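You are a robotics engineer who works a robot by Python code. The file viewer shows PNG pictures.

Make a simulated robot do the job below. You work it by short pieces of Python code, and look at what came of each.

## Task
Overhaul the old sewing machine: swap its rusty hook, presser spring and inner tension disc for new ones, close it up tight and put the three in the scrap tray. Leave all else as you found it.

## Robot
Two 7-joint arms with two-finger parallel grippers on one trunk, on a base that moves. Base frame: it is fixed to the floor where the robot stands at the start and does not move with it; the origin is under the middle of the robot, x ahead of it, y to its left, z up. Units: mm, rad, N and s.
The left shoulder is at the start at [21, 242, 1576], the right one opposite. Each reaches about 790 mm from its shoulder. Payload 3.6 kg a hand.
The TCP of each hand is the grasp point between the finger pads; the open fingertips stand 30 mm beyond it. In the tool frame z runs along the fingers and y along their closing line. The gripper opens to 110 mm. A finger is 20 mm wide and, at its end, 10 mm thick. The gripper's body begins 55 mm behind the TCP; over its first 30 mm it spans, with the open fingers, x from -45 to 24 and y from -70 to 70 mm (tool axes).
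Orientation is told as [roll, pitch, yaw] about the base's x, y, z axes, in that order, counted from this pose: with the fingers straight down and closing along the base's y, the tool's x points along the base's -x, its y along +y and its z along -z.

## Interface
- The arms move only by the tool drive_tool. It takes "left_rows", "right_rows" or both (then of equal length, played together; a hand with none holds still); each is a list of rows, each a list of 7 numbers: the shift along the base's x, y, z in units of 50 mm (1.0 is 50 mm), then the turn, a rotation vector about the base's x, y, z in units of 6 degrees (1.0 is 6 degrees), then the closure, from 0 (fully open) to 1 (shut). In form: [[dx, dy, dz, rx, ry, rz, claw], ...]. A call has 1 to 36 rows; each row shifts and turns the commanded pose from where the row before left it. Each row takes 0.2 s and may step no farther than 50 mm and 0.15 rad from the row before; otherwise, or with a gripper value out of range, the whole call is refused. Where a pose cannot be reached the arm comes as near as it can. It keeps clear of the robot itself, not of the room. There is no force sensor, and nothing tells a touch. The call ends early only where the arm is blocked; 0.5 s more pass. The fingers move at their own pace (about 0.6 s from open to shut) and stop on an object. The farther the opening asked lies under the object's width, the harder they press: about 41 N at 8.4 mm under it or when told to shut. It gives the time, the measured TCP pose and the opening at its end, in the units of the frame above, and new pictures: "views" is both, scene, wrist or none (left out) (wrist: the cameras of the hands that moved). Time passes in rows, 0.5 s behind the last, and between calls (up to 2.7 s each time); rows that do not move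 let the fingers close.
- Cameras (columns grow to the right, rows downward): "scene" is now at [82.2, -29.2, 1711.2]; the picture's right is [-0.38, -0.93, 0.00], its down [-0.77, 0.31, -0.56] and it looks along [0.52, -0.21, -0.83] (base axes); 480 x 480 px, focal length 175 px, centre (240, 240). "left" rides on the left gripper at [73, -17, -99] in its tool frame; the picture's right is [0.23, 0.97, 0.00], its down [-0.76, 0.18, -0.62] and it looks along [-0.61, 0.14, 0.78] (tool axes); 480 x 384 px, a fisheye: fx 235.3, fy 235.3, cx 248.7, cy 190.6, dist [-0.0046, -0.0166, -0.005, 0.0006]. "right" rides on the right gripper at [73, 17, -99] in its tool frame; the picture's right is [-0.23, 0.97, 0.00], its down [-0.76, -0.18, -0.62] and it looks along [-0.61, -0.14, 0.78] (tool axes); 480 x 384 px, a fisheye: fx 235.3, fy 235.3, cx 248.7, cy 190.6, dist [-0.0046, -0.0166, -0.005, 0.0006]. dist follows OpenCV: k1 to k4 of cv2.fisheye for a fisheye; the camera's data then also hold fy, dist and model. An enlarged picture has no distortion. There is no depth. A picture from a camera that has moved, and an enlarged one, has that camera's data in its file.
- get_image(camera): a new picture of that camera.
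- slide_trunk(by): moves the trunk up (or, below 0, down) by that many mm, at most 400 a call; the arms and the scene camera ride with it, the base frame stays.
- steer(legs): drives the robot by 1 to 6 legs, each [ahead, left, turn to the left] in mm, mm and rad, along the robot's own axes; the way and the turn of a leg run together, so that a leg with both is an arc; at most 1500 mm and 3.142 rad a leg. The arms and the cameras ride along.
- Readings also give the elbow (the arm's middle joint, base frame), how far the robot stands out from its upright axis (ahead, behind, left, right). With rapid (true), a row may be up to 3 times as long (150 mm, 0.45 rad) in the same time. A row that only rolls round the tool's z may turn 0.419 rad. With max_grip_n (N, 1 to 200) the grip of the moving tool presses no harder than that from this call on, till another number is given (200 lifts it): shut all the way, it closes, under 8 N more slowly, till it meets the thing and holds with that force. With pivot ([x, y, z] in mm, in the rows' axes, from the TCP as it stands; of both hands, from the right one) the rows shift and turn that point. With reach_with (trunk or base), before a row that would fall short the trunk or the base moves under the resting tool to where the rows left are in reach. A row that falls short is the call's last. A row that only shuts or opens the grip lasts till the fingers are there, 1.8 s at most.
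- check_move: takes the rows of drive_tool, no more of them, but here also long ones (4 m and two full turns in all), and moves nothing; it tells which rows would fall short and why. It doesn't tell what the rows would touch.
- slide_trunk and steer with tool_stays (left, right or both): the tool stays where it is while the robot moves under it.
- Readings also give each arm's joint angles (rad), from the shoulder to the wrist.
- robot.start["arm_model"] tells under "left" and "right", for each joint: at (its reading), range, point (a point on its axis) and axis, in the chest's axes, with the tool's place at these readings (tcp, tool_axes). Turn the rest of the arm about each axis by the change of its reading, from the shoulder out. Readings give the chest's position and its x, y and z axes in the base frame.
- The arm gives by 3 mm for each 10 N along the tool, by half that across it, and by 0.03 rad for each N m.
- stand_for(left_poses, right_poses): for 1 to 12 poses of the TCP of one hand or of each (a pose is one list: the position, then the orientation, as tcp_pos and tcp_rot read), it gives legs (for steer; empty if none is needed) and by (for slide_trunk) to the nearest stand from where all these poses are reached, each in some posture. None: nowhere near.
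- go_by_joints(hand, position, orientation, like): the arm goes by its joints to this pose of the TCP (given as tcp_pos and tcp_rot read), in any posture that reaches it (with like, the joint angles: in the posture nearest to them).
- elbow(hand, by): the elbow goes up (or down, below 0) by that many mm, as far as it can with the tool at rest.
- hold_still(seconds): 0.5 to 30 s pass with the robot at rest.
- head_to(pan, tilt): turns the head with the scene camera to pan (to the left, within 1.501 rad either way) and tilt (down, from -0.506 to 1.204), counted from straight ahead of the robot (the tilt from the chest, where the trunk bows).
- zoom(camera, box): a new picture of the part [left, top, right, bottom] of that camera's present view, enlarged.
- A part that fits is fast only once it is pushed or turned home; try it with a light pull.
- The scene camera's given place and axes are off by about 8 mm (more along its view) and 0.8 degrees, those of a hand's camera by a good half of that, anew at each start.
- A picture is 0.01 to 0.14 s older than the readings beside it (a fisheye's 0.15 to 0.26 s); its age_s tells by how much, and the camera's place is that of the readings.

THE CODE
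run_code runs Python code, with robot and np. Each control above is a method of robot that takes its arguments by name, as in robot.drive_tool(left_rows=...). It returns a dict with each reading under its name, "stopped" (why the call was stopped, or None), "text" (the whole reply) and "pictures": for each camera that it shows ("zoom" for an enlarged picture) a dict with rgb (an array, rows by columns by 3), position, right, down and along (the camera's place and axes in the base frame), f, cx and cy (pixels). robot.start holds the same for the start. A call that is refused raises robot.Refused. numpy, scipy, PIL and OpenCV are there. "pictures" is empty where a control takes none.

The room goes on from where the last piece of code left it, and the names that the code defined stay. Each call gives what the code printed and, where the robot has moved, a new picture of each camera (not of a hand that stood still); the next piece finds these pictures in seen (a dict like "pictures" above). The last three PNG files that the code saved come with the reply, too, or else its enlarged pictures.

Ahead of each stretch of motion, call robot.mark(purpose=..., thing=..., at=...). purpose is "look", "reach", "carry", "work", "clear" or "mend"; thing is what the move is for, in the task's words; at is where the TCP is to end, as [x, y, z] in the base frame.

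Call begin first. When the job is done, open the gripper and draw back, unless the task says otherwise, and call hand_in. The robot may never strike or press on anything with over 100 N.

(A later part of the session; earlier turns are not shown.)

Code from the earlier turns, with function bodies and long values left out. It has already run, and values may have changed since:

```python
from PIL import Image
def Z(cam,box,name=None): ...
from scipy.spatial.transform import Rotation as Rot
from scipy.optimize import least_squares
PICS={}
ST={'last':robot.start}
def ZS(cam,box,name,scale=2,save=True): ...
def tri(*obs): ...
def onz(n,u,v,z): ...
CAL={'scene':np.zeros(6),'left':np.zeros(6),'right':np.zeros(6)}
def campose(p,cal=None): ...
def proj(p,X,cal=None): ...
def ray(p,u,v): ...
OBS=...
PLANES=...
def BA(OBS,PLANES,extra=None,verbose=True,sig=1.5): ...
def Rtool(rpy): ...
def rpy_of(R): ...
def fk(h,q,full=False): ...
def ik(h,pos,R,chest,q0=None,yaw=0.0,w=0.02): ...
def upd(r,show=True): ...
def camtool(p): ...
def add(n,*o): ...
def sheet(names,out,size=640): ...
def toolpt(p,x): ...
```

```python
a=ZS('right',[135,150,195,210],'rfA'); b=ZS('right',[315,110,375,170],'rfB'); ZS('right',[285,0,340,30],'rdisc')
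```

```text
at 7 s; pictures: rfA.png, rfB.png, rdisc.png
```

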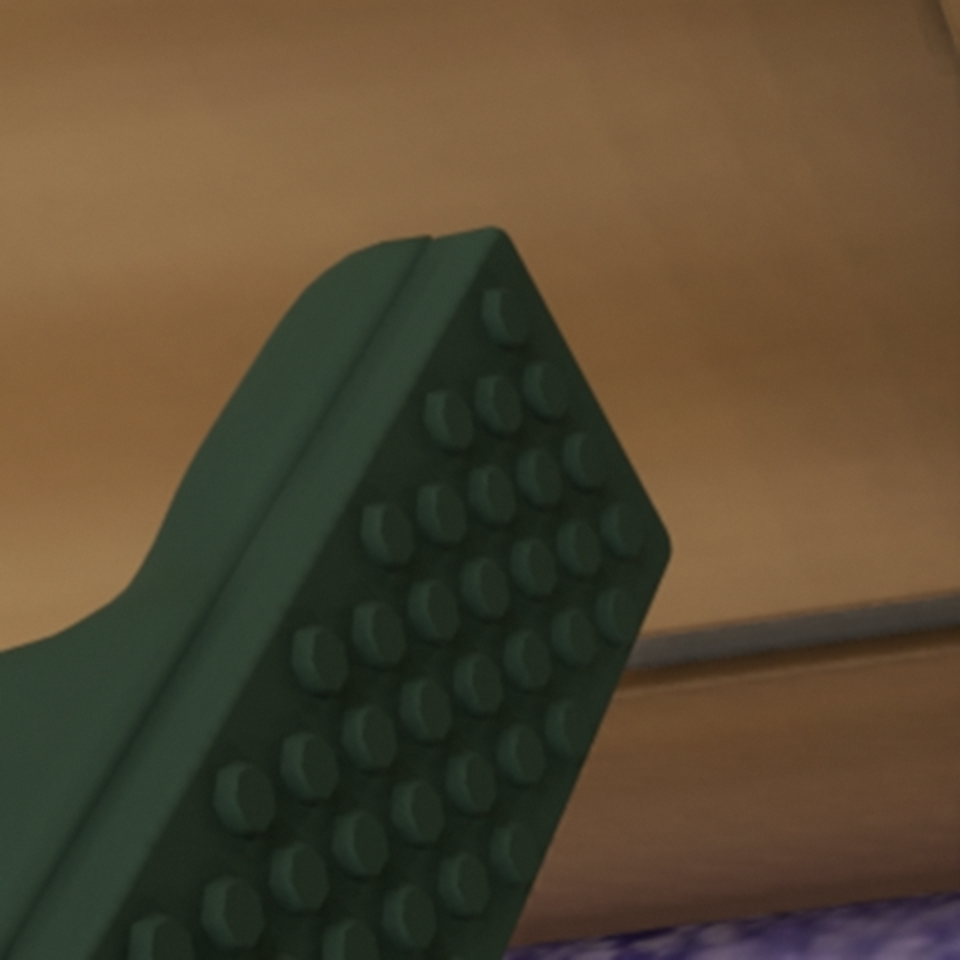

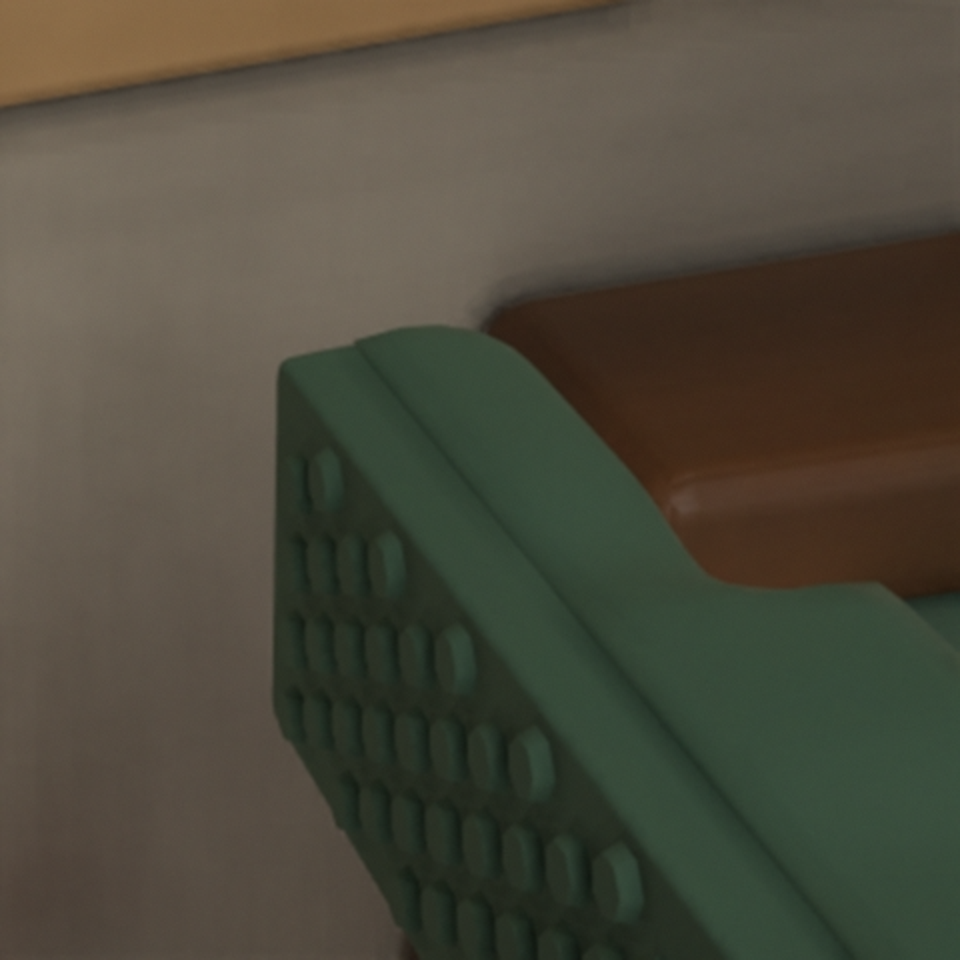

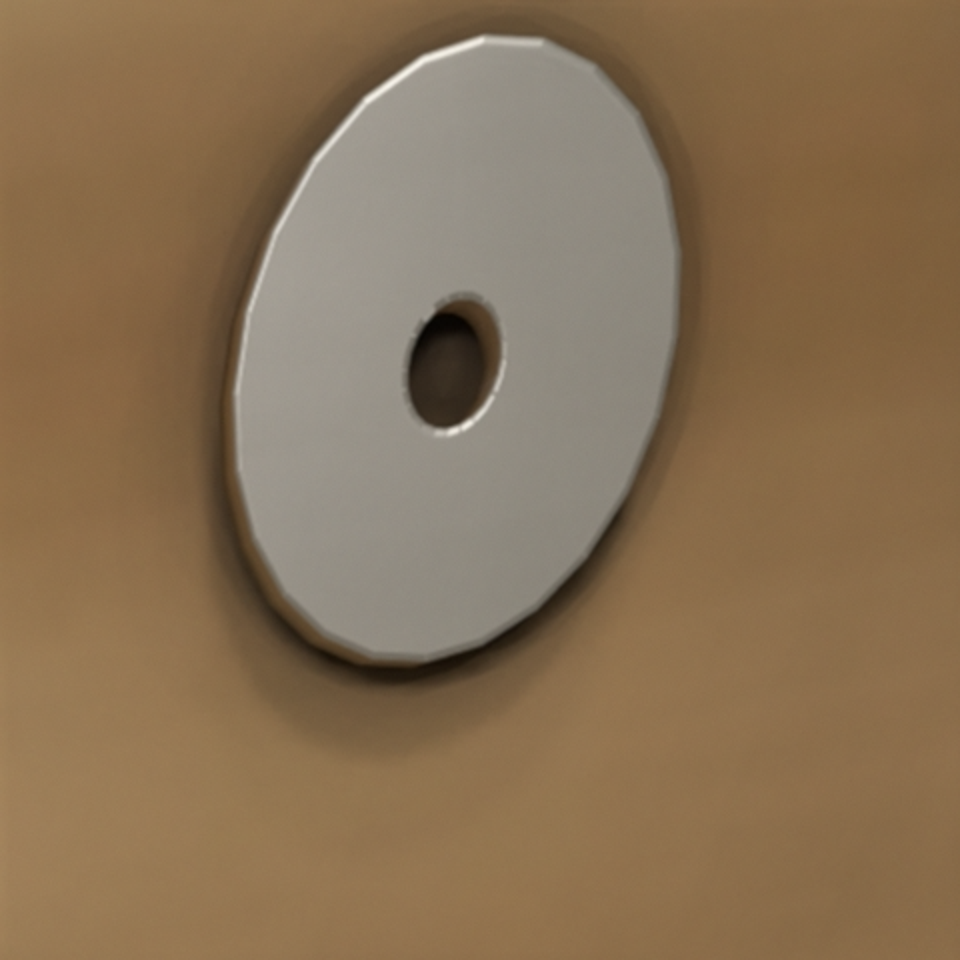

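```python
def mount(h):
    s=-1 if h=='left' else 1
    al=np.array([-0.6072,-s*0.1414,0.7819]); al/=np.linalg.norm(al)
    rt=np.array([-s*0.2268,0.9739,0.0]); rt-=al*(rt@al); rt/=np.linalg.norm(rt)
    return np.array([73.0,s*17.0,-99.0]),np.array([rt,np.cross(al,rt),al]).T
MOUNT={h:mount(h) for h in ('left','right')}
def toolpose(p):
    if isinstance(p,str): p=PICS[p]
    m,Rm=MOUNT[p['cam']]
    R0=np.array([p['right'],p['down'],p['along']],float).T; U,_,Vt=np.linalg.svd(R0); R0=U@Vt
    R=R0@Rm.T
    return np.array(p['position'],float)-R@m,R
def toolpt(p,x):
    T,R=toolpose(p); return T+np.array(x,float)@R.T
FING=[('lfA',1,-1,110,644,305),('lfA',-1,-1,110,651,652),('lfB',1,1,110,401,232),('lfB',-1,1,110,237,548),
      ('rfA',1,-1,110,499,222),('rfA',-1,-1,110,675,549),('rfB',1,1,110,279,362),('rfB',-1,1,110,272,710)]
add('pNR',('l7',233,167)); add('pNL',('l7',547,245),); add('pFL',('l7',467,466)); add('pFR',('l7',190,406)); add('nFL',('l7',420,604)); add('nFR',('l7',162,552))
add('knob',('l7',355,360),('s7',233,696)); add('pNR',('s7',369,766))
add('nut1',('s7',320,68)); add('tnut',('s7',383,429))
add('disc',('r7',66,550),('rdisc',454,363)); add('hold',('r7',807,386))
add('headFR',('l7',118,623)); add('headFL',('l7',428,683))
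def BA(OBS,PLANES,extra=None,verbose=True,sig=1.5,shot_sig=(0.3,0.0005),show=None):
    names=list(OBS); cams=['scene','left','right']
    X0=np.array([tri(*OBS[n])[0] for n in names])
    key=lambda pn:(PICS[pn]['cam'],)+tuple(np.round(PICS[pn]['position'],1))
    shots=sorted({key(o[0]) for n in names for o in OBS[n]}); si={k:i for i,k in enumerate(shots)}
    rows=[(i,o) for i,n in enumerate(names) for o in OBS[n]]
    pi=np.array([i for i,o in rows]); sj=np.array([si[key(o[0])] for i,o in rows]); ci=np.array([cams.index(PICS[o[0]]['cam']) for i,o in rows])
    z6={c:np.zeros(6) for c in cams}
    O0=np.array([campose(o[0],z6)[0] for i,o in rows]); R0=np.array([campose(o[0],z6)[1] for i,o in rows])
    F=np.array([PICS[o[0]]['f']*PICS[o[0]]['scale'] for i,o in rows]); C=np.array([[PICS[o[0]]['cx']*PICS[o[0]]['scale'],PICS[o[0]]['cy']*PICS[o[0]]['scale']] for i,o in rows]); UV=np.array([o[1:3] for i,o in rows],float)
    ns=len(shots); sc=np.array([.01]*3+[1]*3); ss=np.array([shot_sig[1]]*3+[shot_sig[0]]*3)
    def unpack(x):
        return {c:x[6*i:6*i+6]*sc for i,c in enumerate(cams)}, x[18:21], x[21:21+6*ns].reshape(-1,6), x[21+6*ns:].reshape(-1,3)
    def pix(x):
        cal,fg,sh,X=unpack(x); cc=np.array([cal[c] for c in cams])[ci]+(sh*ss)[sj]
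        q=np.einsum('nji,nj->ni',R0,X[pi]-O0)-cc[:,3:]
        q=Rot.from_rotvec(-cc[:,:3]).apply(q)
        return q[:,:2]/q[:,2:]*F[:,None]+C-UV, q[:,2]
    def fres(cal,fg):
        return np.array([proj(pn,toolpt(pn,[sx*fg[0],sy*(w/2+fg[1]),fg[2]]),cal)-[u,v] for pn,sx,sy,w,u,v in FING])
    dist=pix(np.concatenate([np.zeros(21+6*ns),X0.ravel()]))[1]
    W=1/np.sqrt(sig**2+(0.15*F/dist)**2)
    def res(x):
        cal,fg,sh,X=unpack(x); P=dict(zip(names,X)); r=[]
        for c in cams:
            k=1 if c=='scene' else 0.55
            r+=[cal[c][:3]/(np.radians(0.8)*k/1.5),cal[c][3:]/(8*k/1.5)]
        r+=[(fg-[9.7,0.4,29.9])/[0.4,0.4,0.3],sh.ravel(),(pix(x)[0]*W[:,None]).ravel(),fres(cal,fg).ravel()/3]
        for pl in PLANES.values():
            z=np.array([P[n][2] for n in pl]); r.append((z-z.mean())/0.2)
        if extra: r.append(extra(cal,P))
        return np.concatenate(r)
    x0=np.concatenate([np.concatenate([CAL[c]/sc for c in cams]),[9.7,.4,29.9],np.zeros(6*ns),X0.ravel()])
    s=least_squares(res,x0,loss='soft_l1',f_scale=2.0)
    cal,fg,sh,X=unpack(s.x); P=dict(zip(names,X))
    sd=np.sqrt(np.diag(np.linalg.inv(s.jac.T@s.jac))); e=np.linalg.norm(pix(s.x)[0],axis=1)
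    if verbose:
        print('cost',s.cost,'n',len(s.fun),'finger',fg,np.abs(fres(cal,fg)).max())
        for i,c in enumerate(cams): print(c,np.degrees(cal[c][:3]),cal[c][3:],'sd',sd[6*i:6*i+3]*0.573,sd[6*i+3:6*i+6])
        if verbose>1:
            for k,v in zip(shots,sh*ss): print(k,v[:3]*1000,v[3:])
        for i,n in enumerate(names):
            if show is None or n in show: print(n,P[n],sd[21+6*ns+3*i:24+6*ns+3*i],' '.join('%s:%.1f'%(o[0],e[j]) for j,(k,o) in enumerate(rows) if k==i))
    return cal,P
cal,P=BA(OBS,PLANES,shot_sig=(0.05,0.0001),show=[])
cal,P=BA(OBS,PLANES,shot_sig=(0.8,0.0015),verbose=2,show=['knob','tnut','cap','disc'])
cal,P=BA(OBS,PLANES); CAL.update(cal)
```

```text
cost 123.34217781339014 n 378 finger [ 9.64  0.28 29.95] 6.345811320287567
scene [-0.09 -0.43  0.24] [-2.19  0.92  0.26] sd [0.04 0.04 0.04] [0.76 0.73 0.99]
left [ 0.61 -0.12  0.28] [ 2.55  1.88 -5.91] sd [0.03 0.03 0.03] [0.12 0.26 0.96]
right [ 0.36 -0.02 -0.45] [0.22 0.61 0.77] sd [0.04 0.04 0.03] [0.14 0.26 0.93]
cost 54.41404729590599 n 378 finger [ 9.66  0.3  29.93] 4.529738648938746
scene [ 0.13 -0.46  0.24] [-2.03  3.41  0.24] sd [0.13 0.13 0.1 ] [1.8  1.72 1.5 ]
left [ 0.43 -0.09  0.14] [ 2.48  1.39 -5.92] sd [0.12 0.1  0.06] [0.33 0.41 1.03]
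right [ 0.15 -0.09 -0.35] [0.39 0.11 0.52] sd [0.12 0.1  0.07] [0.32 0.4  0.98]
('left', np.float64(331.5), np.float64(56.5), np.float64(1291.4)) [ 0.87 -0.42  0.3 ] [-0.48 -0.15 -0.09]
('left', np.float64(621.5), np.float64(-57.3), np.float64(1290.6)) [ 0.09  0.59 -0.31] [ 0.28 -0.54  0.21]
('left', np.float64(621.6), np.float64(-57.3), np.float64(1040.0)) [-0.39 -0.68  0.61] [-0.27  0.83 -0.72]
('right', np.float64(281.5), np.float64(-325.2), np.float64(1254.8)) [0.25 0.52 0.7 ] [ 0.59  0.06 -0.16]
('right', np.float64(572.3), np.float64(-439.8), np.float64(1006.4)) [-1.04 -0.42 -0.64] [0.06 0.19 1.92]
('right', np.float64(574.7), np.float64(-438.6), np.float64(1253.9)) [ 1.22 -0.11 -0.73] [-0.14 -0.46 -0.73]
('scene', np.float64(82.2), np.float64(-29.2), np.float64(1711.2)) [-0.43  0.02 -0.39] [ 0.16  0.34 -0.23]
('scene', np.float64(374.3), np.float64(-144.3), np.float64(1711.1)) [-0.06  0.09  0.13] [-0.06 -0.2  -0.11]
('scene', np.float64(395.9), np.float64(-143.4), np.float64(1460.4)) [ 0.56 -0.31  0.37] [-0.14 -0.06  0.36]
disc [ 555.18 -374.82  765.65] [0.88 0.57 1.6 ] t3:0.8 l1:1.0 r1:0.6 r5:0.7 r4:0.5 r7:1.2 rdisc:0.5
knob [759.92 -46.04 827.42] [1.05 0.61 1.52] m2:0.8 l2:1.7 l3:0.5 l4:0.7 s4:1.6 r5:0.6 l7:3.2 s7:0.8
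tnut [ 734.62 -115.46  968.82] [1.01 0.53 1.6 ] m1:0.8 l4:0.9 s4:0.8 s7:0.6
cap [ 802.9   -51.76 1037.31] [1.05 0.59 1.32] m1:0.1 l4:0.3 r4:0.8
cost 73.36147247205865 n 378 finger [ 9.65  0.31 29.94] 4.605172891146253
scene [ 0.   -0.41  0.21] [-2.63  1.92 -0.02] sd [0.07 0.08 0.06] [1.23 1.13 1.14]
left [ 0.58 -0.11  0.16] [ 2.55  1.78 -5.91] sd [0.07 0.06 0.05] [0.21 0.3  1.  ]
right [ 0.3  -0.06 -0.37] [0.28 0.49 0.58] sd [0.07 0.06 0.05] [0.2  0.31 0.96]
disc [ 554.19 -374.55  766.27] [0.64 0.35 1.26] t3:0.8 l1:1.2 r1:0.4 r5:1.6 r4:1.0 r7:1.2 rdisc:0.9
bFR [ 661.04 -436.63  761.06] [0.86 0.58 1.26] t3:1.5 l1:1.1 r1:1.0 r3:0.9 r5:2.0 r4:1.1
bNL [499.33 131.02 761.12] [0.68 0.56 1.25] t1:0.5 l2:1.4 r2:2.0 s5:1.4 r4:1.3
bFL [688.16 122.46 761.02] [0.85 0.56 1.27] t1:1.7 l2:0.9 r2:1.1 s5:1.6 r4:2.1
hook [522.01  89.16 775.6 ] [0.74 0.53 1.51] t1:0.8 l2:0.5 r2:2.8 s5:1.3
blk1 [518.32 -64.06 771.16] [0.64 0.41 1.16] t2:2.3 l2:1.8 r2:1.4 l1:0.7 l5:0.6 r5:0.9
blk2 [ 515.47 -119.09  771.09] [0.65 0.41 1.16] t2:0.5 l2:1.3 r2:1.2 l1:0.3 r5:0.9
blk3 [ 513.17 -174.24  771.17] [0.67 0.47 1.16] t2:1.3 l1:0.7 r5:1.2
hold [ 567.26 -176.92  775.46] [0.65 0.42 1.18] t2:1.9 l1:0.9 l5:0.3 r5:2.6 r4:2.0 r7:2.1
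sprtop [ 569.96 -122.07  794.88] [0.67 0.4  1.35] t2:2.3 l2:0.9 l1:0.8 l5:0.2 s5:1.6
knob [759.17 -46.   827.27] [0.77 0.36 1.24] m2:0.7 l2:1.8 l3:0.6 l4:1.1 s4:1.6 r5:0.7 l7:3.0 s7:0.6
pNL [732.23 -13.55 816.15] [0.7  0.38 1.17] m2:0.1 l2:0.5 l3:0.6 l4:0.3 s4:0.5 r5:0.7 l7:0.8
pNR [729.43 -75.66 816.17] [0.7  0.34 1.17] m2:2.4 l2:1.6 l3:1.6 l4:0.3 s4:0.8 r5:1.0 l7:2.2 s7:2.4
pFL [789.43 -16.58 816.11] [0.78 0.4  1.17] m2:2.1 l3:0.2 l4:0.9 s4:1.8 r5:1.1 l7:2.4
pFR [786.62 -78.28 816.13] [0.77 0.37 1.17] m2:1.4 l3:1.2 l4:1.8 s4:1.2 r5:1.1 l7:0.8
nFL [832.75 -17.93 816.12] [0.92 0.44 1.18] m2:1.8 l3:1.0 l7:1.7
nFR [829.7  -80.61 816.15] [0.86 0.41 1.18] m2:1.1 l3:0.9 s4:0.8 l7:1.1
bedNR [ 703.96 -334.32  816.65] [1.29 0.51 1.79] t3:2.9 r3:0.9 r5:3.0
rail8 [ 629.78 -274.68  770.32] [0.72 0.42 1.2 ] t2:0.8 l1:1.7 r1:1.0 l5:1.3 r5:1.6
rail7 [ 631.47 -246.51  770.3 ] [0.71 0.4  1.2 ] t2:0.7 l1:0.7 r1:0.3 l5:0.4 r5:1.1
rail6 [ 633.62 -199.19  770.32] [0.71 0.4  1.2 ] t2:0.6 l1:0.7 r1:0.8 l5:1.4 r5:1.4
nut1 [ 798.38 -128.64 1025.53] [0.78 0.36 1.12] m1:1.5 l4:1.2 s4:0.6 r4:1.8 s7:1.8
nut2 [ 793.65 -218.72 1025.42] [0.86 0.45 1.13] m1:0.9 s4:0.3 r4:1.6
tnut [ 734.31 -115.43  968.62] [0.82 0.36 1.45] m1:0.8 l4:1.0 s4:0.9 s7:0.5
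cap [ 802.82  -51.71 1036.97] [0.81 0.39 1.13] m1:0.5 l4:0.8 r4:0.9
headFR [770.61 -76.76 899.01] [0.88 0.34 1.34] m1:4.5 l4:1.2 s4:0.5 l7:1.9
headFL [773.47 -26.6  898.12] [0.9  0.37 1.33] m1:1.2 l4:1.2 s4:1.0 l7:1.2
at 7 s; pictures: none, as the robot has not moved
```

```python
print(ST['last']['text'])
def onplane(n,u,v,p0,nrm):
    o,d=ray(n,u,v); return o+d*((np.asarray(p0)-o)@nrm)/(d@nrm)
T,R=toolpose('r4')
def intool(n,u,v,ax,val,T,R):
    return R.T@(onplane(n,u,v,T+R[:,ax]*val,R[:,ax])-T)
print('box corner',intool('gR',281,190,0,-45,T,R),intool('gR',254,266,0,-45,T,R))
print('rail near corner low',intool('gR',240,583,0,24,T,R),'upper',intool('gR',255,535,0,24,T,R),' housing top corner',intool('gR',297,447,0,22,T,R))
print('rail far corner',intool('gR',152,372,0,-24,T,R),intool('gR',135,430,0,-24,T,R))
print('finger step',intool('gR',112,692,0,10,T,R),intool('gR',110,747,0,10,T,R),intool('gR',140,600,0,10,T,R))
print('camera box',intool('gR',700,660,2,-95,T,R),intool('gR',590,652,2,-95,T,R),intool('gR',715,545,2,-118,T,R))
T,R=toolpose('l7')
for uv in [(568,291),(440,285),(232,517),(70,521)]: print('L finger side',uv,intool('lfA',*uv,0,10,T,R))
for uv in [(467,247),(585,296),(745,585),(893,660)]: print('L finger side',uv,intool('lfB',*uv,0,10,T,R))
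yaw_m=np.arctan2(*(P['nut2']-P['nut1'])[[0,1]]*[1,-1]); print('yaw nuts',np.degrees(yaw_m),'cap-nut2',np.degrees(np.arctan2(*(P['nut2']-P['cap'])[[0,1]]*[1,-1])),'plate',np.degrees(np.arctan2(*(P['pNR']+P['pFR']-P['pNL']-P['pFL'])[[0,1]]*[1,-1])),'bed',np.degrees(np.arctan2(*(P['bFR']-P['bFL'])[[0,1]]*[1,-1])))
print('knob d',np.linalg.norm(onz('l7',321,357,827)-onz('l7',390,362,827)),'neck',np.linalg.norm(onz('l7',331,325,817)-onz('l7',389,330,817)))
print('disc d',np.linalg.norm(onz('rdisc',237,392,766)-onz('rdisc',680,300,766)),np.linalg.norm(onz('rdisc',530,38,766)-onz('rdisc',385,660,766)),'hole',np.linalg.norm(onz('rdisc',407,375,766)-onz('rdisc',503,352,766)))
print('hook d',np.linalg.norm(onz('l2',689,332,775.6)-onz('l2',823,339,775.6)),'in',np.linalg.norm(onz('l2',704,333,775.6)-onz('l2',808,338,775.6)))
```

```text
clock: 7.1
left_tcp_pos: [694.0, -40.0, 942.6]
left_tcp_rot: [-0.001, 0.0, 0.004]
left_width: 110.1
left_joint angles: [0.367, -0.115, -0.433, 1.669, 1.155, -2.669, 1.583]
left_elbow: [450.5, 77.3, 1040.8]
right_tcp_pos: [646.2, -456.2, 906.3]
right_tcp_rot: [0.0, 0.001, 0.002]
right_width: 109.8
right_joint angles: [0.199, 0.86, -0.468, 1.876, 1.44, -1.906, 1.147]
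right_elbow: [388.1, -585.5, 1116.5]
trunk travel left (down, up): [-439.0, 324.0]
robot x, y, heading: [290.3, -115.0, 0.007]
stands out: [452.0, 328.0, 301.0, 548.0]
chest position: [308.9, -115.3, 1325.2]
chest axes: [[0.9986, 0.0045, -0.0521], [-0.0045, 1.0, 0.0], [0.0521, 0.0002, 0.9986]]
head pan, tilt: [-0.387, 0.979]
box corner [-45.    10.16 -88.9 ] [-45.    10.83 -63.41]
rail near corner low [ 24.    52.51 -53.73] upper [ 24.    53.29 -72.28]  housing top corner [ 22.    48.68 -98.28]
rail far corner [-24.    49.94 -68.65] [-24.    49.97 -47.46]
finger step [10.   64.68  4.75] [10.   59.81 33.37] [ 10.    65.14 -34.66]
camera box [ 93.7    1.76 -95.  ] [ 84.13  20.19 -95.  ] [  82.52   -0.17 -118.  ]
L finger side (568, 291) [ 10.   -58.69  29.1 ]
L finger side (440, 285) [ 10.   -63.84  26.99]
L finger side (232, 517) [ 10.   -63.65   3.04]
L finger side (70, 521) [ 10.   -68.71   0.4 ]
L finger side (467, 247) [10.   58.39 29.11]
L finger side (585, 296) [10.   63.68 26.58]
L finger side (745, 585) [10.   63.01  3.52]
L finger side (893, 660) [10.   68.31 -0.05]
yaw nuts -3.0026522693423723 cap-nut2 -3.1410641414561233 plate -2.592728156618252 bed -2.7769624956386934
knob d 13.71365164120208 neck 11.851741132020402
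disc d 28.114059455866034 28.397162633825978 hole 6.1017352416497195
hook d 43.29546136213568 in 33.59733529750148
at 7 s; pictures: none, as the robot has not moved
```

```python
YAW=np.radians(-2.85); RM=Rot.from_euler('z',YAW).as_matrix(); OM=np.array([759.3,-46.1,816.1])
def M(u,v,z): return OM+RM@np.array([u,v,z],float)     # machine frame: origin on the bed over the hook
def Mi(X): return (np.asarray(X,float)-OM)@RM
for n in ('cap','tnut','headFR','headFL','nut1','pNL','pFR','knob','hook','sprtop','hold','disc','bFL','bFR','bNL','bedNR','rail6','rail8','blk1'): print(n,Mi(P[n]))
def boxpts(lo,hi,st=4):
    g=[np.linspace(a,b,max(2,int(np.ceil((b-a)/st))+1)) for a,b in zip(lo,hi)]
    G=np.stack(np.meshgrid(*g,indexing='ij'),-1).reshape(-1,3)
    on=np.any(np.isclose(G,lo)|np.isclose(G,hi),axis=1); return G[on]
def cylpts(r,z0,z1):
    a=np.linspace(0,2*np.pi,48,endpoint=False); z=np.arange(z0,z1+.1,5)
    return np.array([[r*np.cos(t),r*np.sin(t),k] for t in a for k in z])
def grip_parts(w,h='left'):
    s=-1 if h=='left' else 1
    d={'tips':np.vstack([boxpts([-10,w/2,2],[10,w/2+10,30],3),boxpts([-10,-w/2-10,2],[10,-w/2,30],3)]),
       'fing':np.vstack([boxpts([-12,w/2,-55],[12,w/2+15,2]),boxpts([-12,-w/2-15,-55],[12,-w/2,2])]),
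       'hous':boxpts([-24,-55,-100],[24,55,-54]),'box':boxpts([-45,-16,-92],[-24,16,-58]),
       'wrist':np.vstack([cylpts(44,-135,-100),cylpts(52,-240,-140)]),'cam':boxpts([60,s*17-22,-125],[100,s*17+22,-85])}
    return d
OBST={'head':('b',[12,-31,81],[75,35,192]),'arm':('b',[18,-280,128],[70,-30,196]),'tens':('cu',-70.5,152.5,-21.5,18,17.0),
      'cap':('cz',43.7,-3.4,190,221,15),'nut1':('cz',43.3,-80.5,196,210,14),'bed':('b',[-41,-291,-20],[125,58,0]),'wood':('b',[-53,-303,-58],[137,70,-18]),'foot':('b',[45,-9,0],[85,9,81]),
      'pillar':('cz',44,-232,0,130,40),'wheel':('b',[-8,-325,105],[96,-295,210])}
def sdist(X,o):
    if o[0]=='b':
        q=np.maximum(np.array(o[1])-X,X-np.array(o[2]))
    elif o[0]=='cu': q=np.stack([np.hypot(X[:,1]-o[1],X[:,2]-o[2])-o[5],np.maximum(o[3]-X[:,0],X[:,0]-o[4])],1)
    else: q=np.stack([np.hypot(X[:,0]-o[1],X[:,1]-o[2])-o[5],np.maximum(o[3]-X[:,2],X[:,2]-o[4])],1)
    return np.linalg.norm(np.maximum(q,0),axis=1)+np.minimum(q.max(1),0)
def clear(T,R,w,h='left',skip=(),n=3,obst=None):
    out=[]
    for k,Gp in grip_parts(w,h).items():
        X=Mi(T+Gp@R.T)
        for on,o in (obst or OBST).items():
            if on in skip or (k,on) in skip: continue
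            out.append((round(float(sdist(X,o).min()),1),k,on))
    return sorted(out)[:n]
def Rlean(th,psi=0,roll=0):
    # fingers lean forward by th (hand back toward the robot), heading psi from the machine's depth axis, roll about the tool's z
    return RM@Rot.from_euler('z',psi,degrees=True).as_matrix()@Rot.from_euler('y',-th,degrees=True).as_matrix()@np.diag([-1.,1,-1])@Rot.from_euler('z',roll,degrees=True).as_matrix()
for th in (15,20,25,30,35):
  for psi in (0,-10,-20):
    R=Rlean(th,psi); o=[]
    for lift in (-5,2,15,28):
        T=M(0,0,lift)-R@np.array([5,0,30.]); o.append(clear(T,R,20,skip=('bed',),n=1)[0])
    print(th,psi,o)
```

```text
cap [ 43.74  -3.44 220.87]
tnut [-21.52 -70.48 152.52]
headFR [ 12.82 -30.06  82.91]
headFL [13.19 20.18 82.02]
nut1 [ 43.13 -80.49 209.43]
pNL [-28.66  31.17   0.05]
pFR [ 28.88 -30.79   0.03]
knob [-0.13  0.09 11.17]
hook [-243.72  123.29  -40.5 ]
sprtop [-185.33  -85.29  -21.22]
hold [-185.3  -140.21  -40.64]
disc [-188.53 -338.24  -49.83]
bFL [-79.43 164.81 -55.08]
bFR [ -78.72 -394.93  -55.04]
bNL [-268.45  163.97  -54.98]
bedNR [ -40.94 -290.62    0.55]
rail6 [-117.91 -159.15  -45.78]
rail8 [-118.   -234.74  -45.78]
blk1 [-239.79  -29.92  -44.94]
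15 0 [(-12.5, 'box', 'head'), (-13.5, 'box', 'head'), (-13.5, 'box', 'head'), (-13.5, 'box', 'head')]
15 -10 [(-14.9, 'box', 'head'), (-15.9, 'box', 'head'), (-15.9, 'box', 'head'), (-15.9, 'box', 'head')]
15 -20 [(-15.6, 'box', 'head'), (-17.5, 'box', 'head'), (-17.5, 'box', 'head'), (-17.5, 'box', 'head')]
20 0 [(-4.9, 'box', 'head'), (-4.9, 'box', 'head'), (-4.9, 'box', 'head'), (-4.9, 'box', 'head')]
20 -10 [(-7.4, 'box', 'head'), (-7.4, 'box', 'head'), (-7.4, 'box', 'head'), (-7.4, 'box', 'head')]
20 -20 [(-9.3, 'box', 'head'), (-9.3, 'box', 'head'), (-9.3, 'box', 'head'), (-9.3, 'box', 'head')]
25 0 [(3.9, 'box', 'head'), (3.9, 'box', 'head'), (3.9, 'box', 'head'), (0.9, 'hous', 'tens')]
25 -10 [(1.2, 'box', 'head'), (1.2, 'box', 'head'), (1.2, 'box', 'head'), (1.2, 'box', 'head')]
25 -20 [(-1.1, 'box', 'head'), (-1.1, 'box', 'head'), (-1.1, 'box', 'head'), (-1.1, 'box', 'head')]
30 0 [(10.5, 'tips', 'wood'), (12.7, 'box', 'head'), (12.7, 'box', 'head'), (9.3, 'hous', 'tens')]
30 -10 [(9.9, 'box', 'head'), (9.9, 'box', 'head'), (9.9, 'box', 'head'), (9.9, 'box', 'head')]
30 -20 [(7.2, 'box', 'head'), (7.2, 'box', 'head'), (7.2, 'box', 'head'), (7.2, 'box', 'head')]
35 0 [(10.1, 'tips', 'wood'), (17.1, 'tips', 'wood'), (21.5, 'box', 'head'), (17.8, 'hous', 'tens')]
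35 -10 [(10.1, 'tips', 'wood'), (17.1, 'tips', 'wood'), (18.6, 'box', 'head'), (18.6, 'box', 'head')]
35 -20 [(10.1, 'tips', 'wood'), (15.5, 'box', 'head'), (15.5, 'box', 'head'), (15.5, 'box', 'head')]
at 7 s; pictures: none, as the robot has not moved
```

```python
from scipy.spatial.transform import Slerp
from scipy.ndimage import gaussian_filter1d
def est(h,p=None):
    r=ST['last']; T=np.array(r[h+'_tcp_pos']); R=Rtool(r[h+'_tcp_rot'])
    if p is not None:
        T2,R2=toolpose(p); T=(T+T2)/2; R=Rot.from_matrix([R,R2,R2]).mean().as_matrix()
    return T,R
CMD={'left':[*est('left','l7'),110.0],'right':[*est('right','r7'),110.0]}
def plan(h,wps,v=40,w=0.13,vend=6,vstart=12,round_=0,start=None,n=None,wdone=0.8):
    """wps: list of (T,R,width or None). Returns poses per row on an eased path."""
    T0,R0,w0=start or CMD[h]
    Ts=[np.array(T0,float)]; Rs=[R0]; Ws=[w0]
    for wp in wps:
        Ts.append(np.array(wp[0],float) if wp[0] is not None else Ts[-1]); Rs.append(wp[1] if wp[1] is not None else Rs[-1]); Ws.append(wp[2] if len(wp)>2 and wp[2] is not None else Ws[-1])
    Rr=Rot.from_matrix(Rs)
    L=[max(np.linalg.norm(Ts[i+1]-Ts[i]),(Rr[i+1]*Rr[i].inv()).magnitude()*v/w,1e-3) for i in range(len(wps))]
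    S=np.concatenate([[0],np.cumsum(L)]); tot=S[-1]
    s=np.linspace(0,tot,max(50,int(tot)+1)); Pd=np.stack([np.interp(s,S,np.array(Ts)[:,k]) for k in range(3)],1)
    if round_>0 and len(wps)>1:
        k=min(int(4*round_/(s[1]-s[0]))+1,len(s)-1); ext=np.vstack([2*Pd[0]-Pd[k:0:-1],Pd,2*Pd[-1]-Pd[-2:-k-2:-1]])
        Pd=gaussian_filter1d(ext,round_/(s[1]-s[0]),axis=0)[k:-k]; Pd[0]=Ts[0]; Pd[-1]=Ts[-1]
    acc=14.0
    vel=np.minimum(v,np.minimum(np.sqrt(vstart**2*.25+2*acc*s),np.sqrt(vend**2*.25+1.2*acc*(tot-s))))
    t=np.concatenate([[0],np.cumsum(np.diff(s)/((vel[1:]+vel[:-1])/2))])
    N=n or max(1,int(np.ceil(t[-1]))); sk=np.interp(np.linspace(0,t[-1],N+1)[1:],t,s); sk[-1]=tot
    sl=Slerp(S,Rr); out=[]
    for x in sk:
        i=min(np.searchsorted(S,x,side='left')-1,len(wps)-1); i=max(i,0); f=min(1,(x-S[i])/L[i]/wdone)
        out.append((np.array([np.interp(x,s,Pd[:,k]) for k in range(3)]),sl(min(x,tot)).as_matrix(),Ws[i]+(Ws[i+1]-Ws[i])*f))
    return out
def rows_of(h,poses,start=None):
    T,R,_=start or CMD[h]; rows=[]
    for T2,R2,w2 in poses:
        rv=Rot.from_matrix(R2@R.T).as_rotvec()
        rows.append([*map(float,(T2-T)/50),*map(float,np.degrees(rv)/6),float(np.clip(1-w2/110,0,1))]); T,R=T2,R2
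    return rows
def pclear(h,poses,skip=(),obst=None):
    return min([clear(T,R,max(w,0),h,skip=skip,n=1,obst=obst)[0]+(i,) for i,(T,R,w) in enumerate(poses)])
def chk(left=None,right=None):
    a={}
    if left: a['left_rows']=rows_of('left',left)
    if right: a['right_rows']=rows_of('right',right)
    return robot.check_move(**a)['text']
def run(left=None,right=None,show=True,**kw):
    d={h:list(p) for h,p in (('left',left),('right',right)) if p}
    N=max(len(p) for p in d.values())
    for p in d.values(): p+= [p[-1]]*(N-len(p))
    for k in range(0,N,36):
        a={h+'_rows':rows_of(h,p[k:k+36]) for h,p in d.items()}
        r=robot.drive_tool(**a,**kw); upd(r,False)
        for h,p in d.items(): CMD[h]=list(p[min(k+36,N)-1])
        if r['stopped'] or 'short' in r['text']:
            print('!!!',r['text']); break
    if show:
        for h in d:
            T,R=est(h); print(h,'t',r['clock'],'err',T-CMD[h][0],'rot',np.degrees(Rot.from_matrix(R@CMD[h][1].T).as_rotvec()),'w',r[h+'_width'],'q',np.array(r[h+'_joint angles']),'elb',np.array(r[h+'_elbow']))
    return r
def hold(h,w,n=1,frm=None):
    T,R,_=frm or CMD[h]; return [(T,R,w)]*n
def zat(cam,X,half,name,save=True,scale=2):
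    """enlarged picture centred on base point X; half = half width in mm there"""
    g=robot.get_image(camera=cam)['pictures'][cam]; g=dict(g,cam=cam)
    o,R=campose(g); q=(np.asarray(X,float)-o)@R
    if cam=='scene':
        c=q[:2]/q[2]*g['f']+[g['cx'],g['cy']]; hp=half/q[2]*g['f']
    else:
        rr=np.hypot(q[0],q[1]); th=np.arctan2(rr,q[2]); k=g['dist']; td=th*(1+k[0]*th**2+k[1]*th**4+k[2]*th**6+k[3]*th**8)
        c=q[:2]/rr*td*g['f']+[g['cx'],g['cy']]; hp=half/np.linalg.norm(q)*g['f']
    H,W=g['rgb'].shape[:2]
    return ZS(cam,[max(0,c[0]-hp),max(0,c[1]-hp),min(W,c[0]+hp),min(H,c[1]+hp)],name,scale=scale,save=save)
R30=Rlean(30)
G_knob=M(-2,0,1.8)-R30@np.array([10,0,30.])
pre=G_knob-R30[:,2]*22
pl=plan('left',[(pre,R30,34)])
print(len(pl),pclear('left',pl),chk(left=pl))
```

```text
8 (9.7, 'hous', 'tens', 3) every row is in reach
at 7 s; pictures: scene
```

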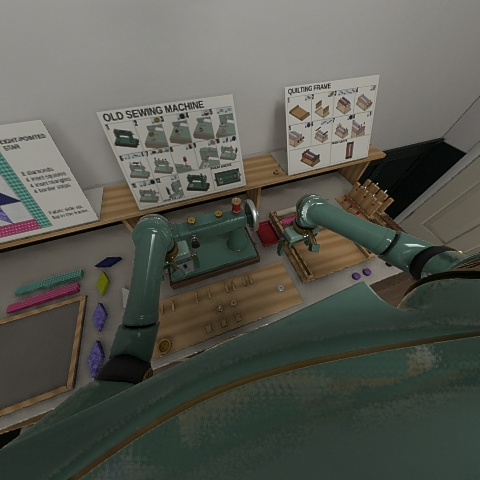

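```python
robot.mark(purpose='reach',thing='slide plate',at=G_knob.tolist())
r=run(left=pl)
zat('left',M(8,0,0),50,'l8'); zat('left',toolpt('l8',[0,0,25]),32,'l8f'); zat('scene',M(0,0,60),130,'s8')
T,R=toolpose('l8'); print(T-CMD['left'][0],np.degrees(Rot.from_matrix(R@CMD['left'][1].T).as_rotvec()))
for n in ('knob','pNL','pNR','pFL','pFR','nFL','nFR'): print(n,proj('l8',P[n]))
```

```text
left t 8.9 err [ 0.72 -1.16 -0.53] rot [0.25 0.02 0.01] w 33.7 q [ 0.38  0.2  -0.86  1.58  0.44 -1.53  1.28] elb [ 445.6  166.7 1037.8]
[-1.   -0.88 -1.12] [ 0.32  0.06 -0.04]
knob [485.54 567.26]
pNL [870.99 373.  ]
pNR [221.   226.48]
pFL [685.51 661.55]
pFR [209.28 568.55]
nFL [605.08 797.02]
nFR [201.59 723.26]
at 9 s; pictures: scene, left, l8.png, l8f.png, s8.png
```

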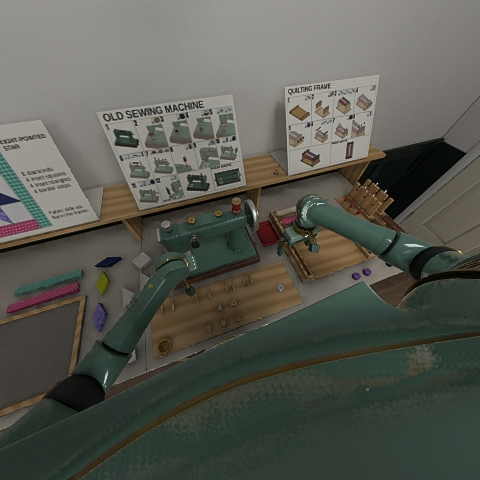

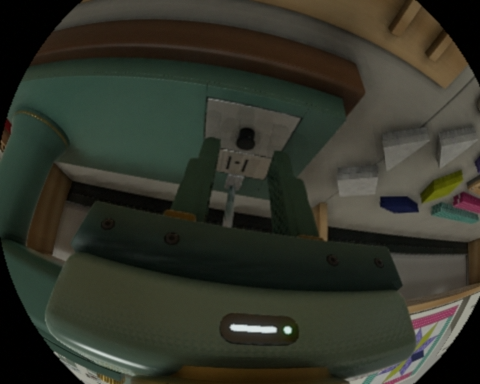

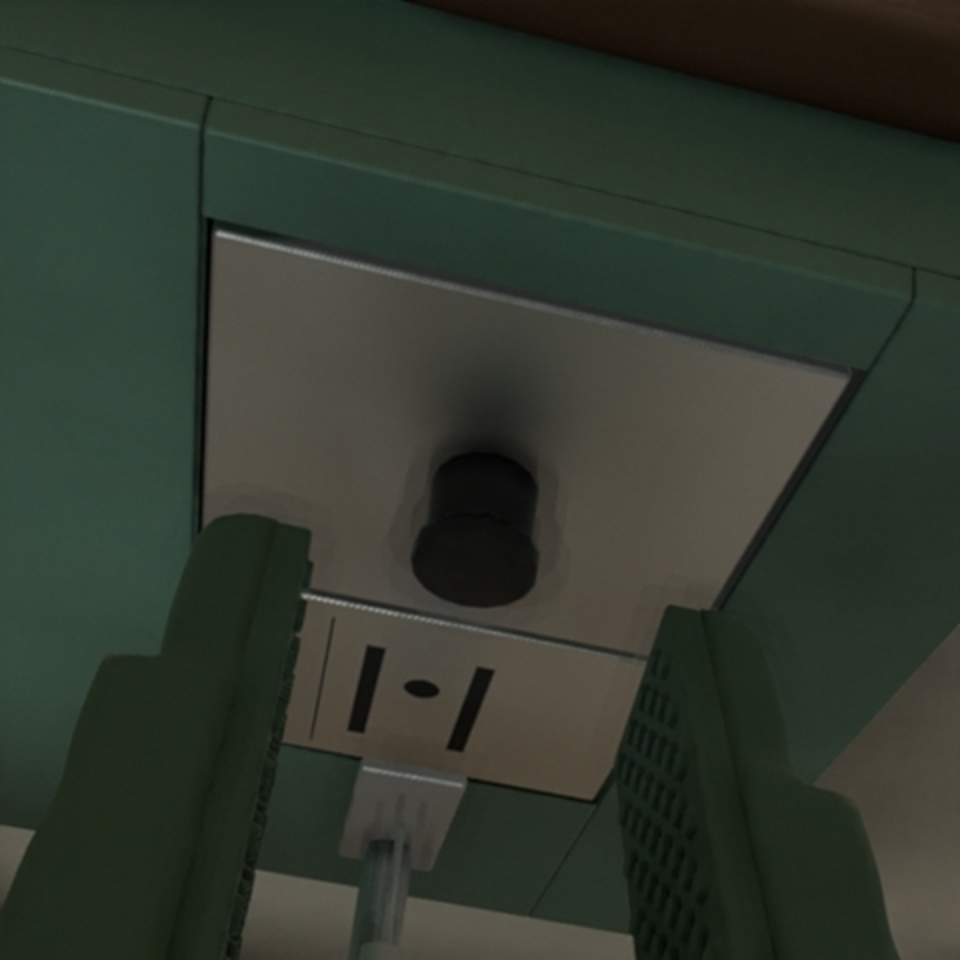

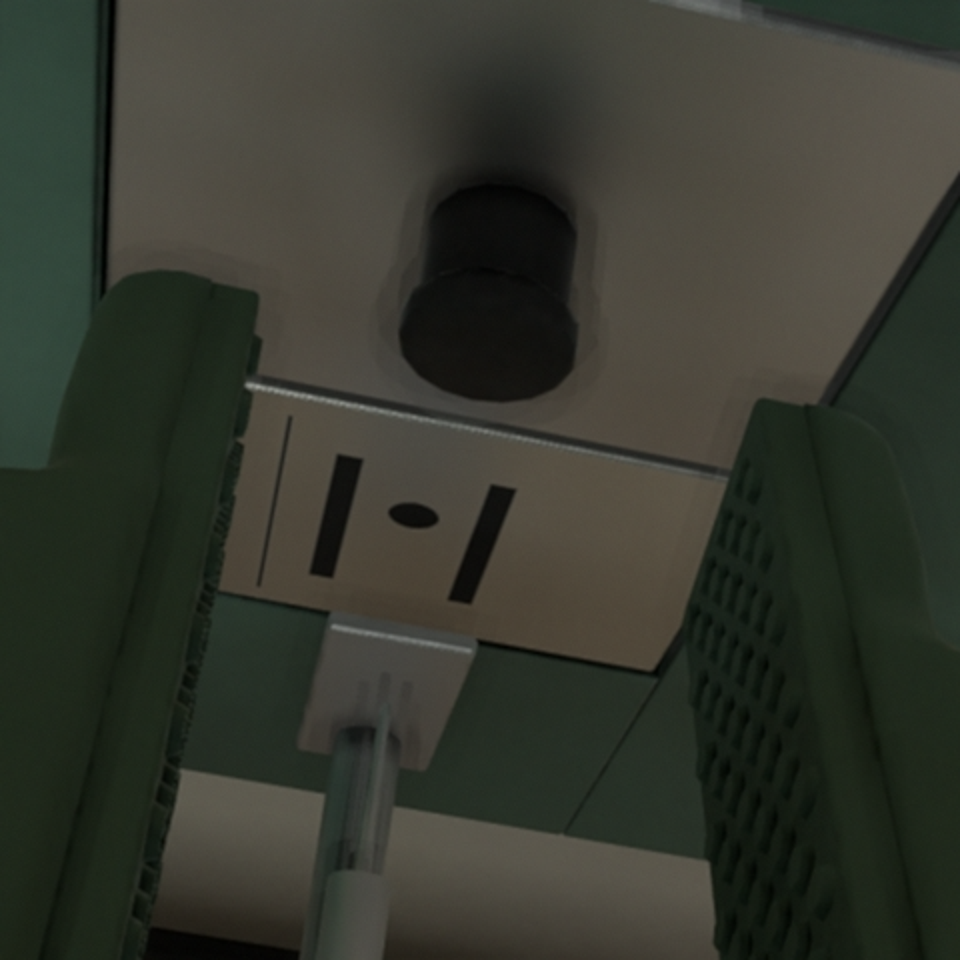

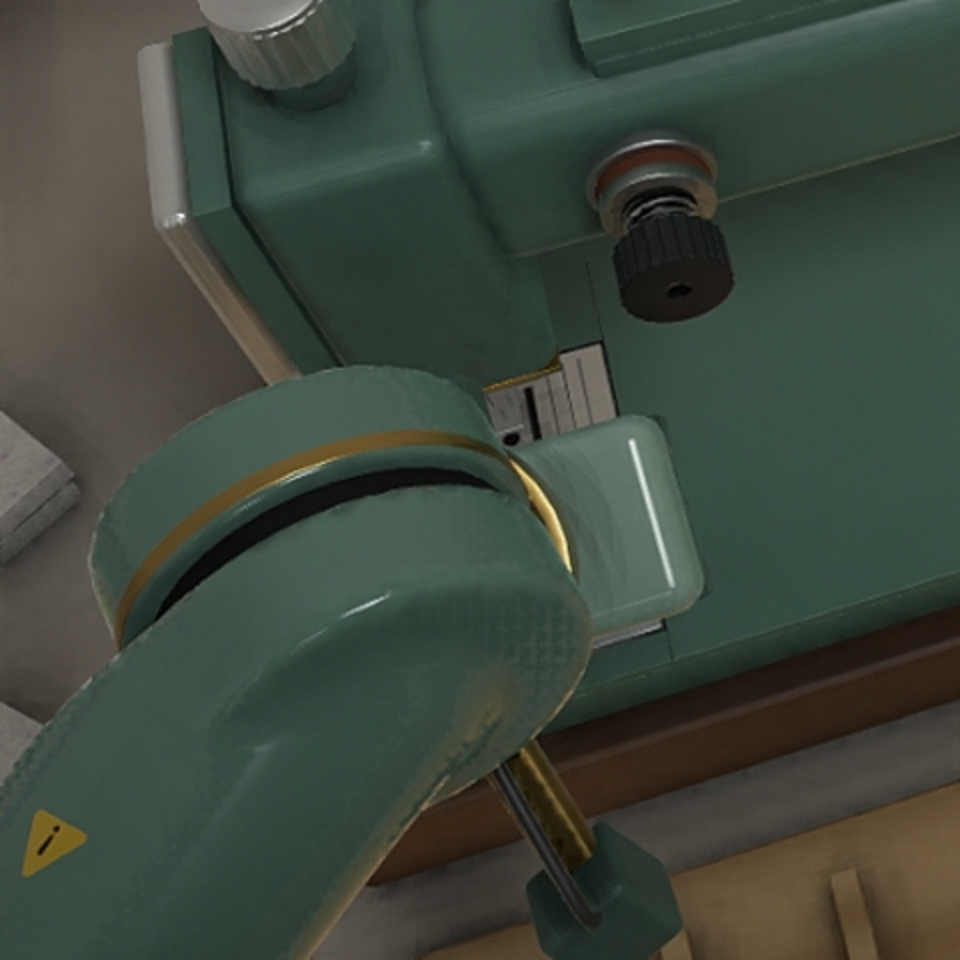

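```python
FING+=[('l8f',1,-1,33.9,260,292),('l8f',1,1,33.9,757,397)]
add('knob',('l8',475,560),('l8f',488,334)); add('pNL',('l8',855,371)); add('pNR',('l8',214,228)); add('nFL',('l8',595,800),('l8f',655,673))
add('nhole',('l8',421,688),('l8f',413,515),('l7',312,501),('l3',458,509),('m2',397,313),('s8',513,438))
add('sR',('l8',204,127),('l7',236,111),('l4',552,102),('l3',351,225),('s4',467,798))
add('sL',('l8',913,295),('l7',568,198),('l4',802,180),('l3',620,281),('s4',255,868))
add('slotRn',('l8',375,647),('l8f',351,456),('l7',286,465),('l3',431,481)); add('slotRf',('l8',356,732),('l8f',321,576))
add('slotLn',('l8',486,669),('l8f',504,487),('l7',353,480),('l3',490,492)); add('slotLf',('l8',455,750),('l8f',460,602),('l3',483,558))
add('tnut',('s8',679,291))
PLANES['plate']+=['nhole','sR','sL','slotRn','slotRf','slotLn','slotLf']
OBS['slotRf'].append(('m2',427,329)); OBS['slotRf'].pop(); OBS['slotRf'].append(('l7',268,548))
cal,P=BA(OBS,PLANES,shot_sig=(0.8,0.0015),verbose=2,show=['knob','tnut','cap','disc','pNL','pNR','pFL','pFR','nhole','sR','sL','slotRn','slotRf','slotLn','slotLf','nFL','bFL']); CAL.update(cal)
def loc(obs,sp=1.0,sr=0.003,verbose=True):
    """tool pose from landmarks: obs = [(pic,name or xyz,u,v)], all of one shot"""
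    p0=PICS[obs[0][0]]; h=p0['cam']; T0,R0=toolpose(p0); Ta,Ra=est(h,p0) if np.allclose(p0[h+'_tcp_pos'],ST['last'][h+'_tcp_pos']) else (T0,R0)
    def pose(x): return Ta+x[:3],Rot.from_rotvec(x[3:]*.01).as_matrix()@Ra
    def rp(x):
        T,R=pose(x); out=[]
        for pn,n,u,v in obs:
            X=P[n] if isinstance(n,str) else np.array(n,float)
            out.append(proj(pn,T0+R0@(R.T@(X-T)))-[u,v])
        return np.array(out)
    s=least_squares(lambda x:np.concatenate([x[:3]/sp,x[3:]*.01/sr,rp(x).ravel()/1.5]),np.zeros(6),loss='soft_l1',f_scale=2)
    T,R=pose(s.x)
    if verbose: print('loc',h,'vs cmd',T-CMD[h][0],np.degrees(Rot.from_matrix(R@CMD[h][1].T).as_rotvec()),'res',np.linalg.norm(rp(s.x),axis=1).round(1),'sd',np.sqrt(np.diag(np.linalg.inv(s.jac.T@s.jac)))[:3])
    return T,R
def obs_of(*pics): return [(o[0],n,o[1],o[2]) for n in OBS for o in OBS[n] if o[0] in pics]
T,R=loc(obs_of('l8','l8f'))
print('knob in tool',R.T@(P['knob']-T))
```

```text
cost 77.87507432874597 n 475 finger [ 9.69  0.65 29.97] 4.4195087597595375
scene [ 0.04 -0.38  0.2 ] [-2.76  2.37 -0.36] sd [0.12 0.12 0.09] [1.66 1.6  1.33]
left [ 0.63 -0.07  0.16] [ 2.44  2.02 -6.72] sd [0.11 0.09 0.06] [0.29 0.37 0.62]
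right [ 0.25 -0.15 -0.38] [ 0.56  0.47 -0.33] sd [0.12 0.1  0.06] [0.31 0.39 0.58]
('left', np.float64(331.5), np.float64(56.5), np.float64(1291.4)) [-0.28 -0.6   0.01] [-0.59  0.05 -0.21]
('left', np.float64(621.5), np.float64(-57.3), np.float64(1290.6)) [-0.69  0.42 -0.53] [ 0.14 -0.73  0.8 ]
('left', np.float64(621.6), np.float64(-57.3), np.float64(1040.0)) [-0.72 -0.87  0.89] [-0.34  0.43 -0.65]
('left', np.float64(625.6), np.float64(-57.6), np.float64(916.1)) [3.1  0.81 0.2 ] [ 0.59  0.7  -0.02]
('right', np.float64(281.5), np.float64(-325.2), np.float64(1254.8)) [0.09 0.57 0.77] [ 0.51  0.17 -0.29]
('right', np.float64(572.3), np.float64(-439.8), np.float64(1006.4)) [-0.83 -0.6  -0.95] [-0.24 -0.05  1.67]
('right', np.float64(574.7), np.float64(-438.6), np.float64(1253.9)) [ 1.44 -0.29 -0.76] [-0.21 -0.49 -0.59]
('scene', np.float64(82.2), np.float64(-29.2), np.float64(1711.2)) [-0.17 -0.12 -0.24] [ 0.09  0.28 -0.3 ]
('scene', np.float64(374.3), np.float64(-144.3), np.float64(1711.1)) [-0.03  0.15  0.06] [-0.13 -0.2  -0.06]
('scene', np.float64(395.9), np.float64(-143.4), np.float64(1460.4)) [ 0.22 -0.03  0.29] [-0.02  0.08  0.39]
('scene', np.float64(396.1), np.float64(-143.6), np.float64(1460.2)) [-0.   -0.16 -0.03] [ 0.   -0.11 -0.03]
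disc [ 554.05 -375.03  766.48] [0.7  0.53 1.2 ] t3:0.6 l1:1.1 r1:0.6 r5:0.7 r4:0.5 r7:1.1 rdisc:0.3
bFL [688.08 122.1  761.03] [0.96 0.75 1.22] t1:1.8 l2:1.0 r2:1.1 s5:1.4 r4:2.1
knob [759.33 -46.4  826.53] [0.81 0.5  0.98] m2:0.5 l2:0.5 l3:1.6 l4:0.0 s4:1.8 r5:2.4 l7:4.7 s7:1.3 l8:1.2 l8f:2.4
pNL [731.91 -14.   816.5 ] [0.74 0.53 0.97] m2:0.2 l2:0.8 l3:1.3 l4:0.7 s4:0.4 r5:0.3 l7:1.2 l8:3.1
pNR [729.15 -75.9  816.58] [0.73 0.48 0.97] m2:2.3 l2:1.7 l3:1.9 l4:0.7 s4:1.5 r5:0.6 l7:2.2 s7:2.7 l8:2.3
pFL [789.12 -16.91 816.54] [0.85 0.56 0.98] m2:2.3 l3:0.6 l4:1.5 s4:1.5 r5:1.7 l7:1.9
pFR [786.32 -78.64 816.57] [0.83 0.52 0.98] m2:1.4 l3:0.8 l4:1.0 s4:1.0 r5:1.4 l7:0.9
nFL [832.82 -18.44 816.63] [1.   0.59 0.98] m2:0.6 l3:2.3 l7:2.1 l8:0.6 l8f:2.5
tnut [ 733.96 -115.67  968.9 ] [0.84 0.48 1.29] m1:0.7 l4:1.2 s4:1.0 s7:0.6 s8:0.6
cap [ 802.37  -51.97 1037.32] [0.85 0.53 0.95] m1:0.2 l4:0.4 r4:0.8
nhole [806.63 -48.7  816.62] [0.92 0.54 0.98] l8:0.3 l8f:1.3 l7:1.0 l3:1.4 m2:1.8 s8:0.5
sR [718.28 -76.46 816.54] [0.71 0.49 0.98] l8:2.5 l7:2.1 l4:1.4 l3:0.7 s4:3.2
sL [721.33 -12.66 816.48] [0.73 0.53 0.97] l8:2.3 l7:1.0 l4:1.2 l3:1.4 s4:2.2
slotRn [797.64 -55.78 816.6 ] [0.92 0.53 0.98] l8:0.7 l8f:2.5 l7:1.5 l3:0.9
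slotRf [822.96 -56.79 816.62] [1.03 0.56 0.98] l8:0.2 l8f:0.8 l7:0.8
slotLn [798.4  -40.74 816.64] [0.92 0.54 0.98] l8:0.7 l8f:1.0 l7:0.5 l3:0.9
slotLf [823.45 -41.85 816.65] [1.06 0.57 0.98] l8:0.3 l8f:1.7 l3:2.0
loc left vs cmd [-1.23 -0.18 -0.42] [ 0.31  0.5  -0.02] res [0.7 1.  1.3 1.4 0.9 1.4 0.4 0.8 0.6 0.4 0.8 2.2 0.5 0.5 0.5 1.  0.4 0.9] sd [0.18 0.12 0.19]
knob in tool [ 2.24 -0.26 45.81]
at 9 s; pictures: none, as the robot has not moved
```

```python
OM=np.mean([P[n] for n in ('pNL','pNR','pFL','pFR')],0); print(OM)
OFF={h:[np.zeros(3),np.eye(3)] for h in CMD}
def setoff(h,T,R): OFF[h]=[T-CMD[h][0],R@CMD[h][1].T]
def W(h,T,R,w=None): return (np.asarray(T,float)-OFF[h][0],OFF[h][1].T@R,w)
setoff('left',T,R)
G_knob=M(-2,0,1.8)-R30@np.array([10,0,30.])
pl=plan('left',[W('left',G_knob,R30,28)],v=12,vend=4,vstart=8)
pl+=hold('left',0,1,pl[-1])
print(len(pl),pclear('left',pl,skip=('bed',)))
r=run(left=pl)
zat('left',M(8,0,0),50,'l9')
for n in ('knob','pNL','pNR','sR','sL'): print(n,proj('l9',P[n]))
```

```text
[759.12 -46.37 816.55]
4 (9.8, 'box', 'head', 2)
left t 10.2 err [0.98 0.47 1.65] rot [ 0.38  0.01 -0.09] w 12.8 q [ 0.41  0.18 -0.88  1.49  0.41 -1.44  1.26] elb [ 454.6  165.8 1038.8]
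knob [485.23 562.09]
pNL [872.71 383.77]
pNR [216.97 235.1 ]
sR [203.56 135.16]
sL [935.96 310.25]
at 10 s; pictures: scene, left, l9.png
```

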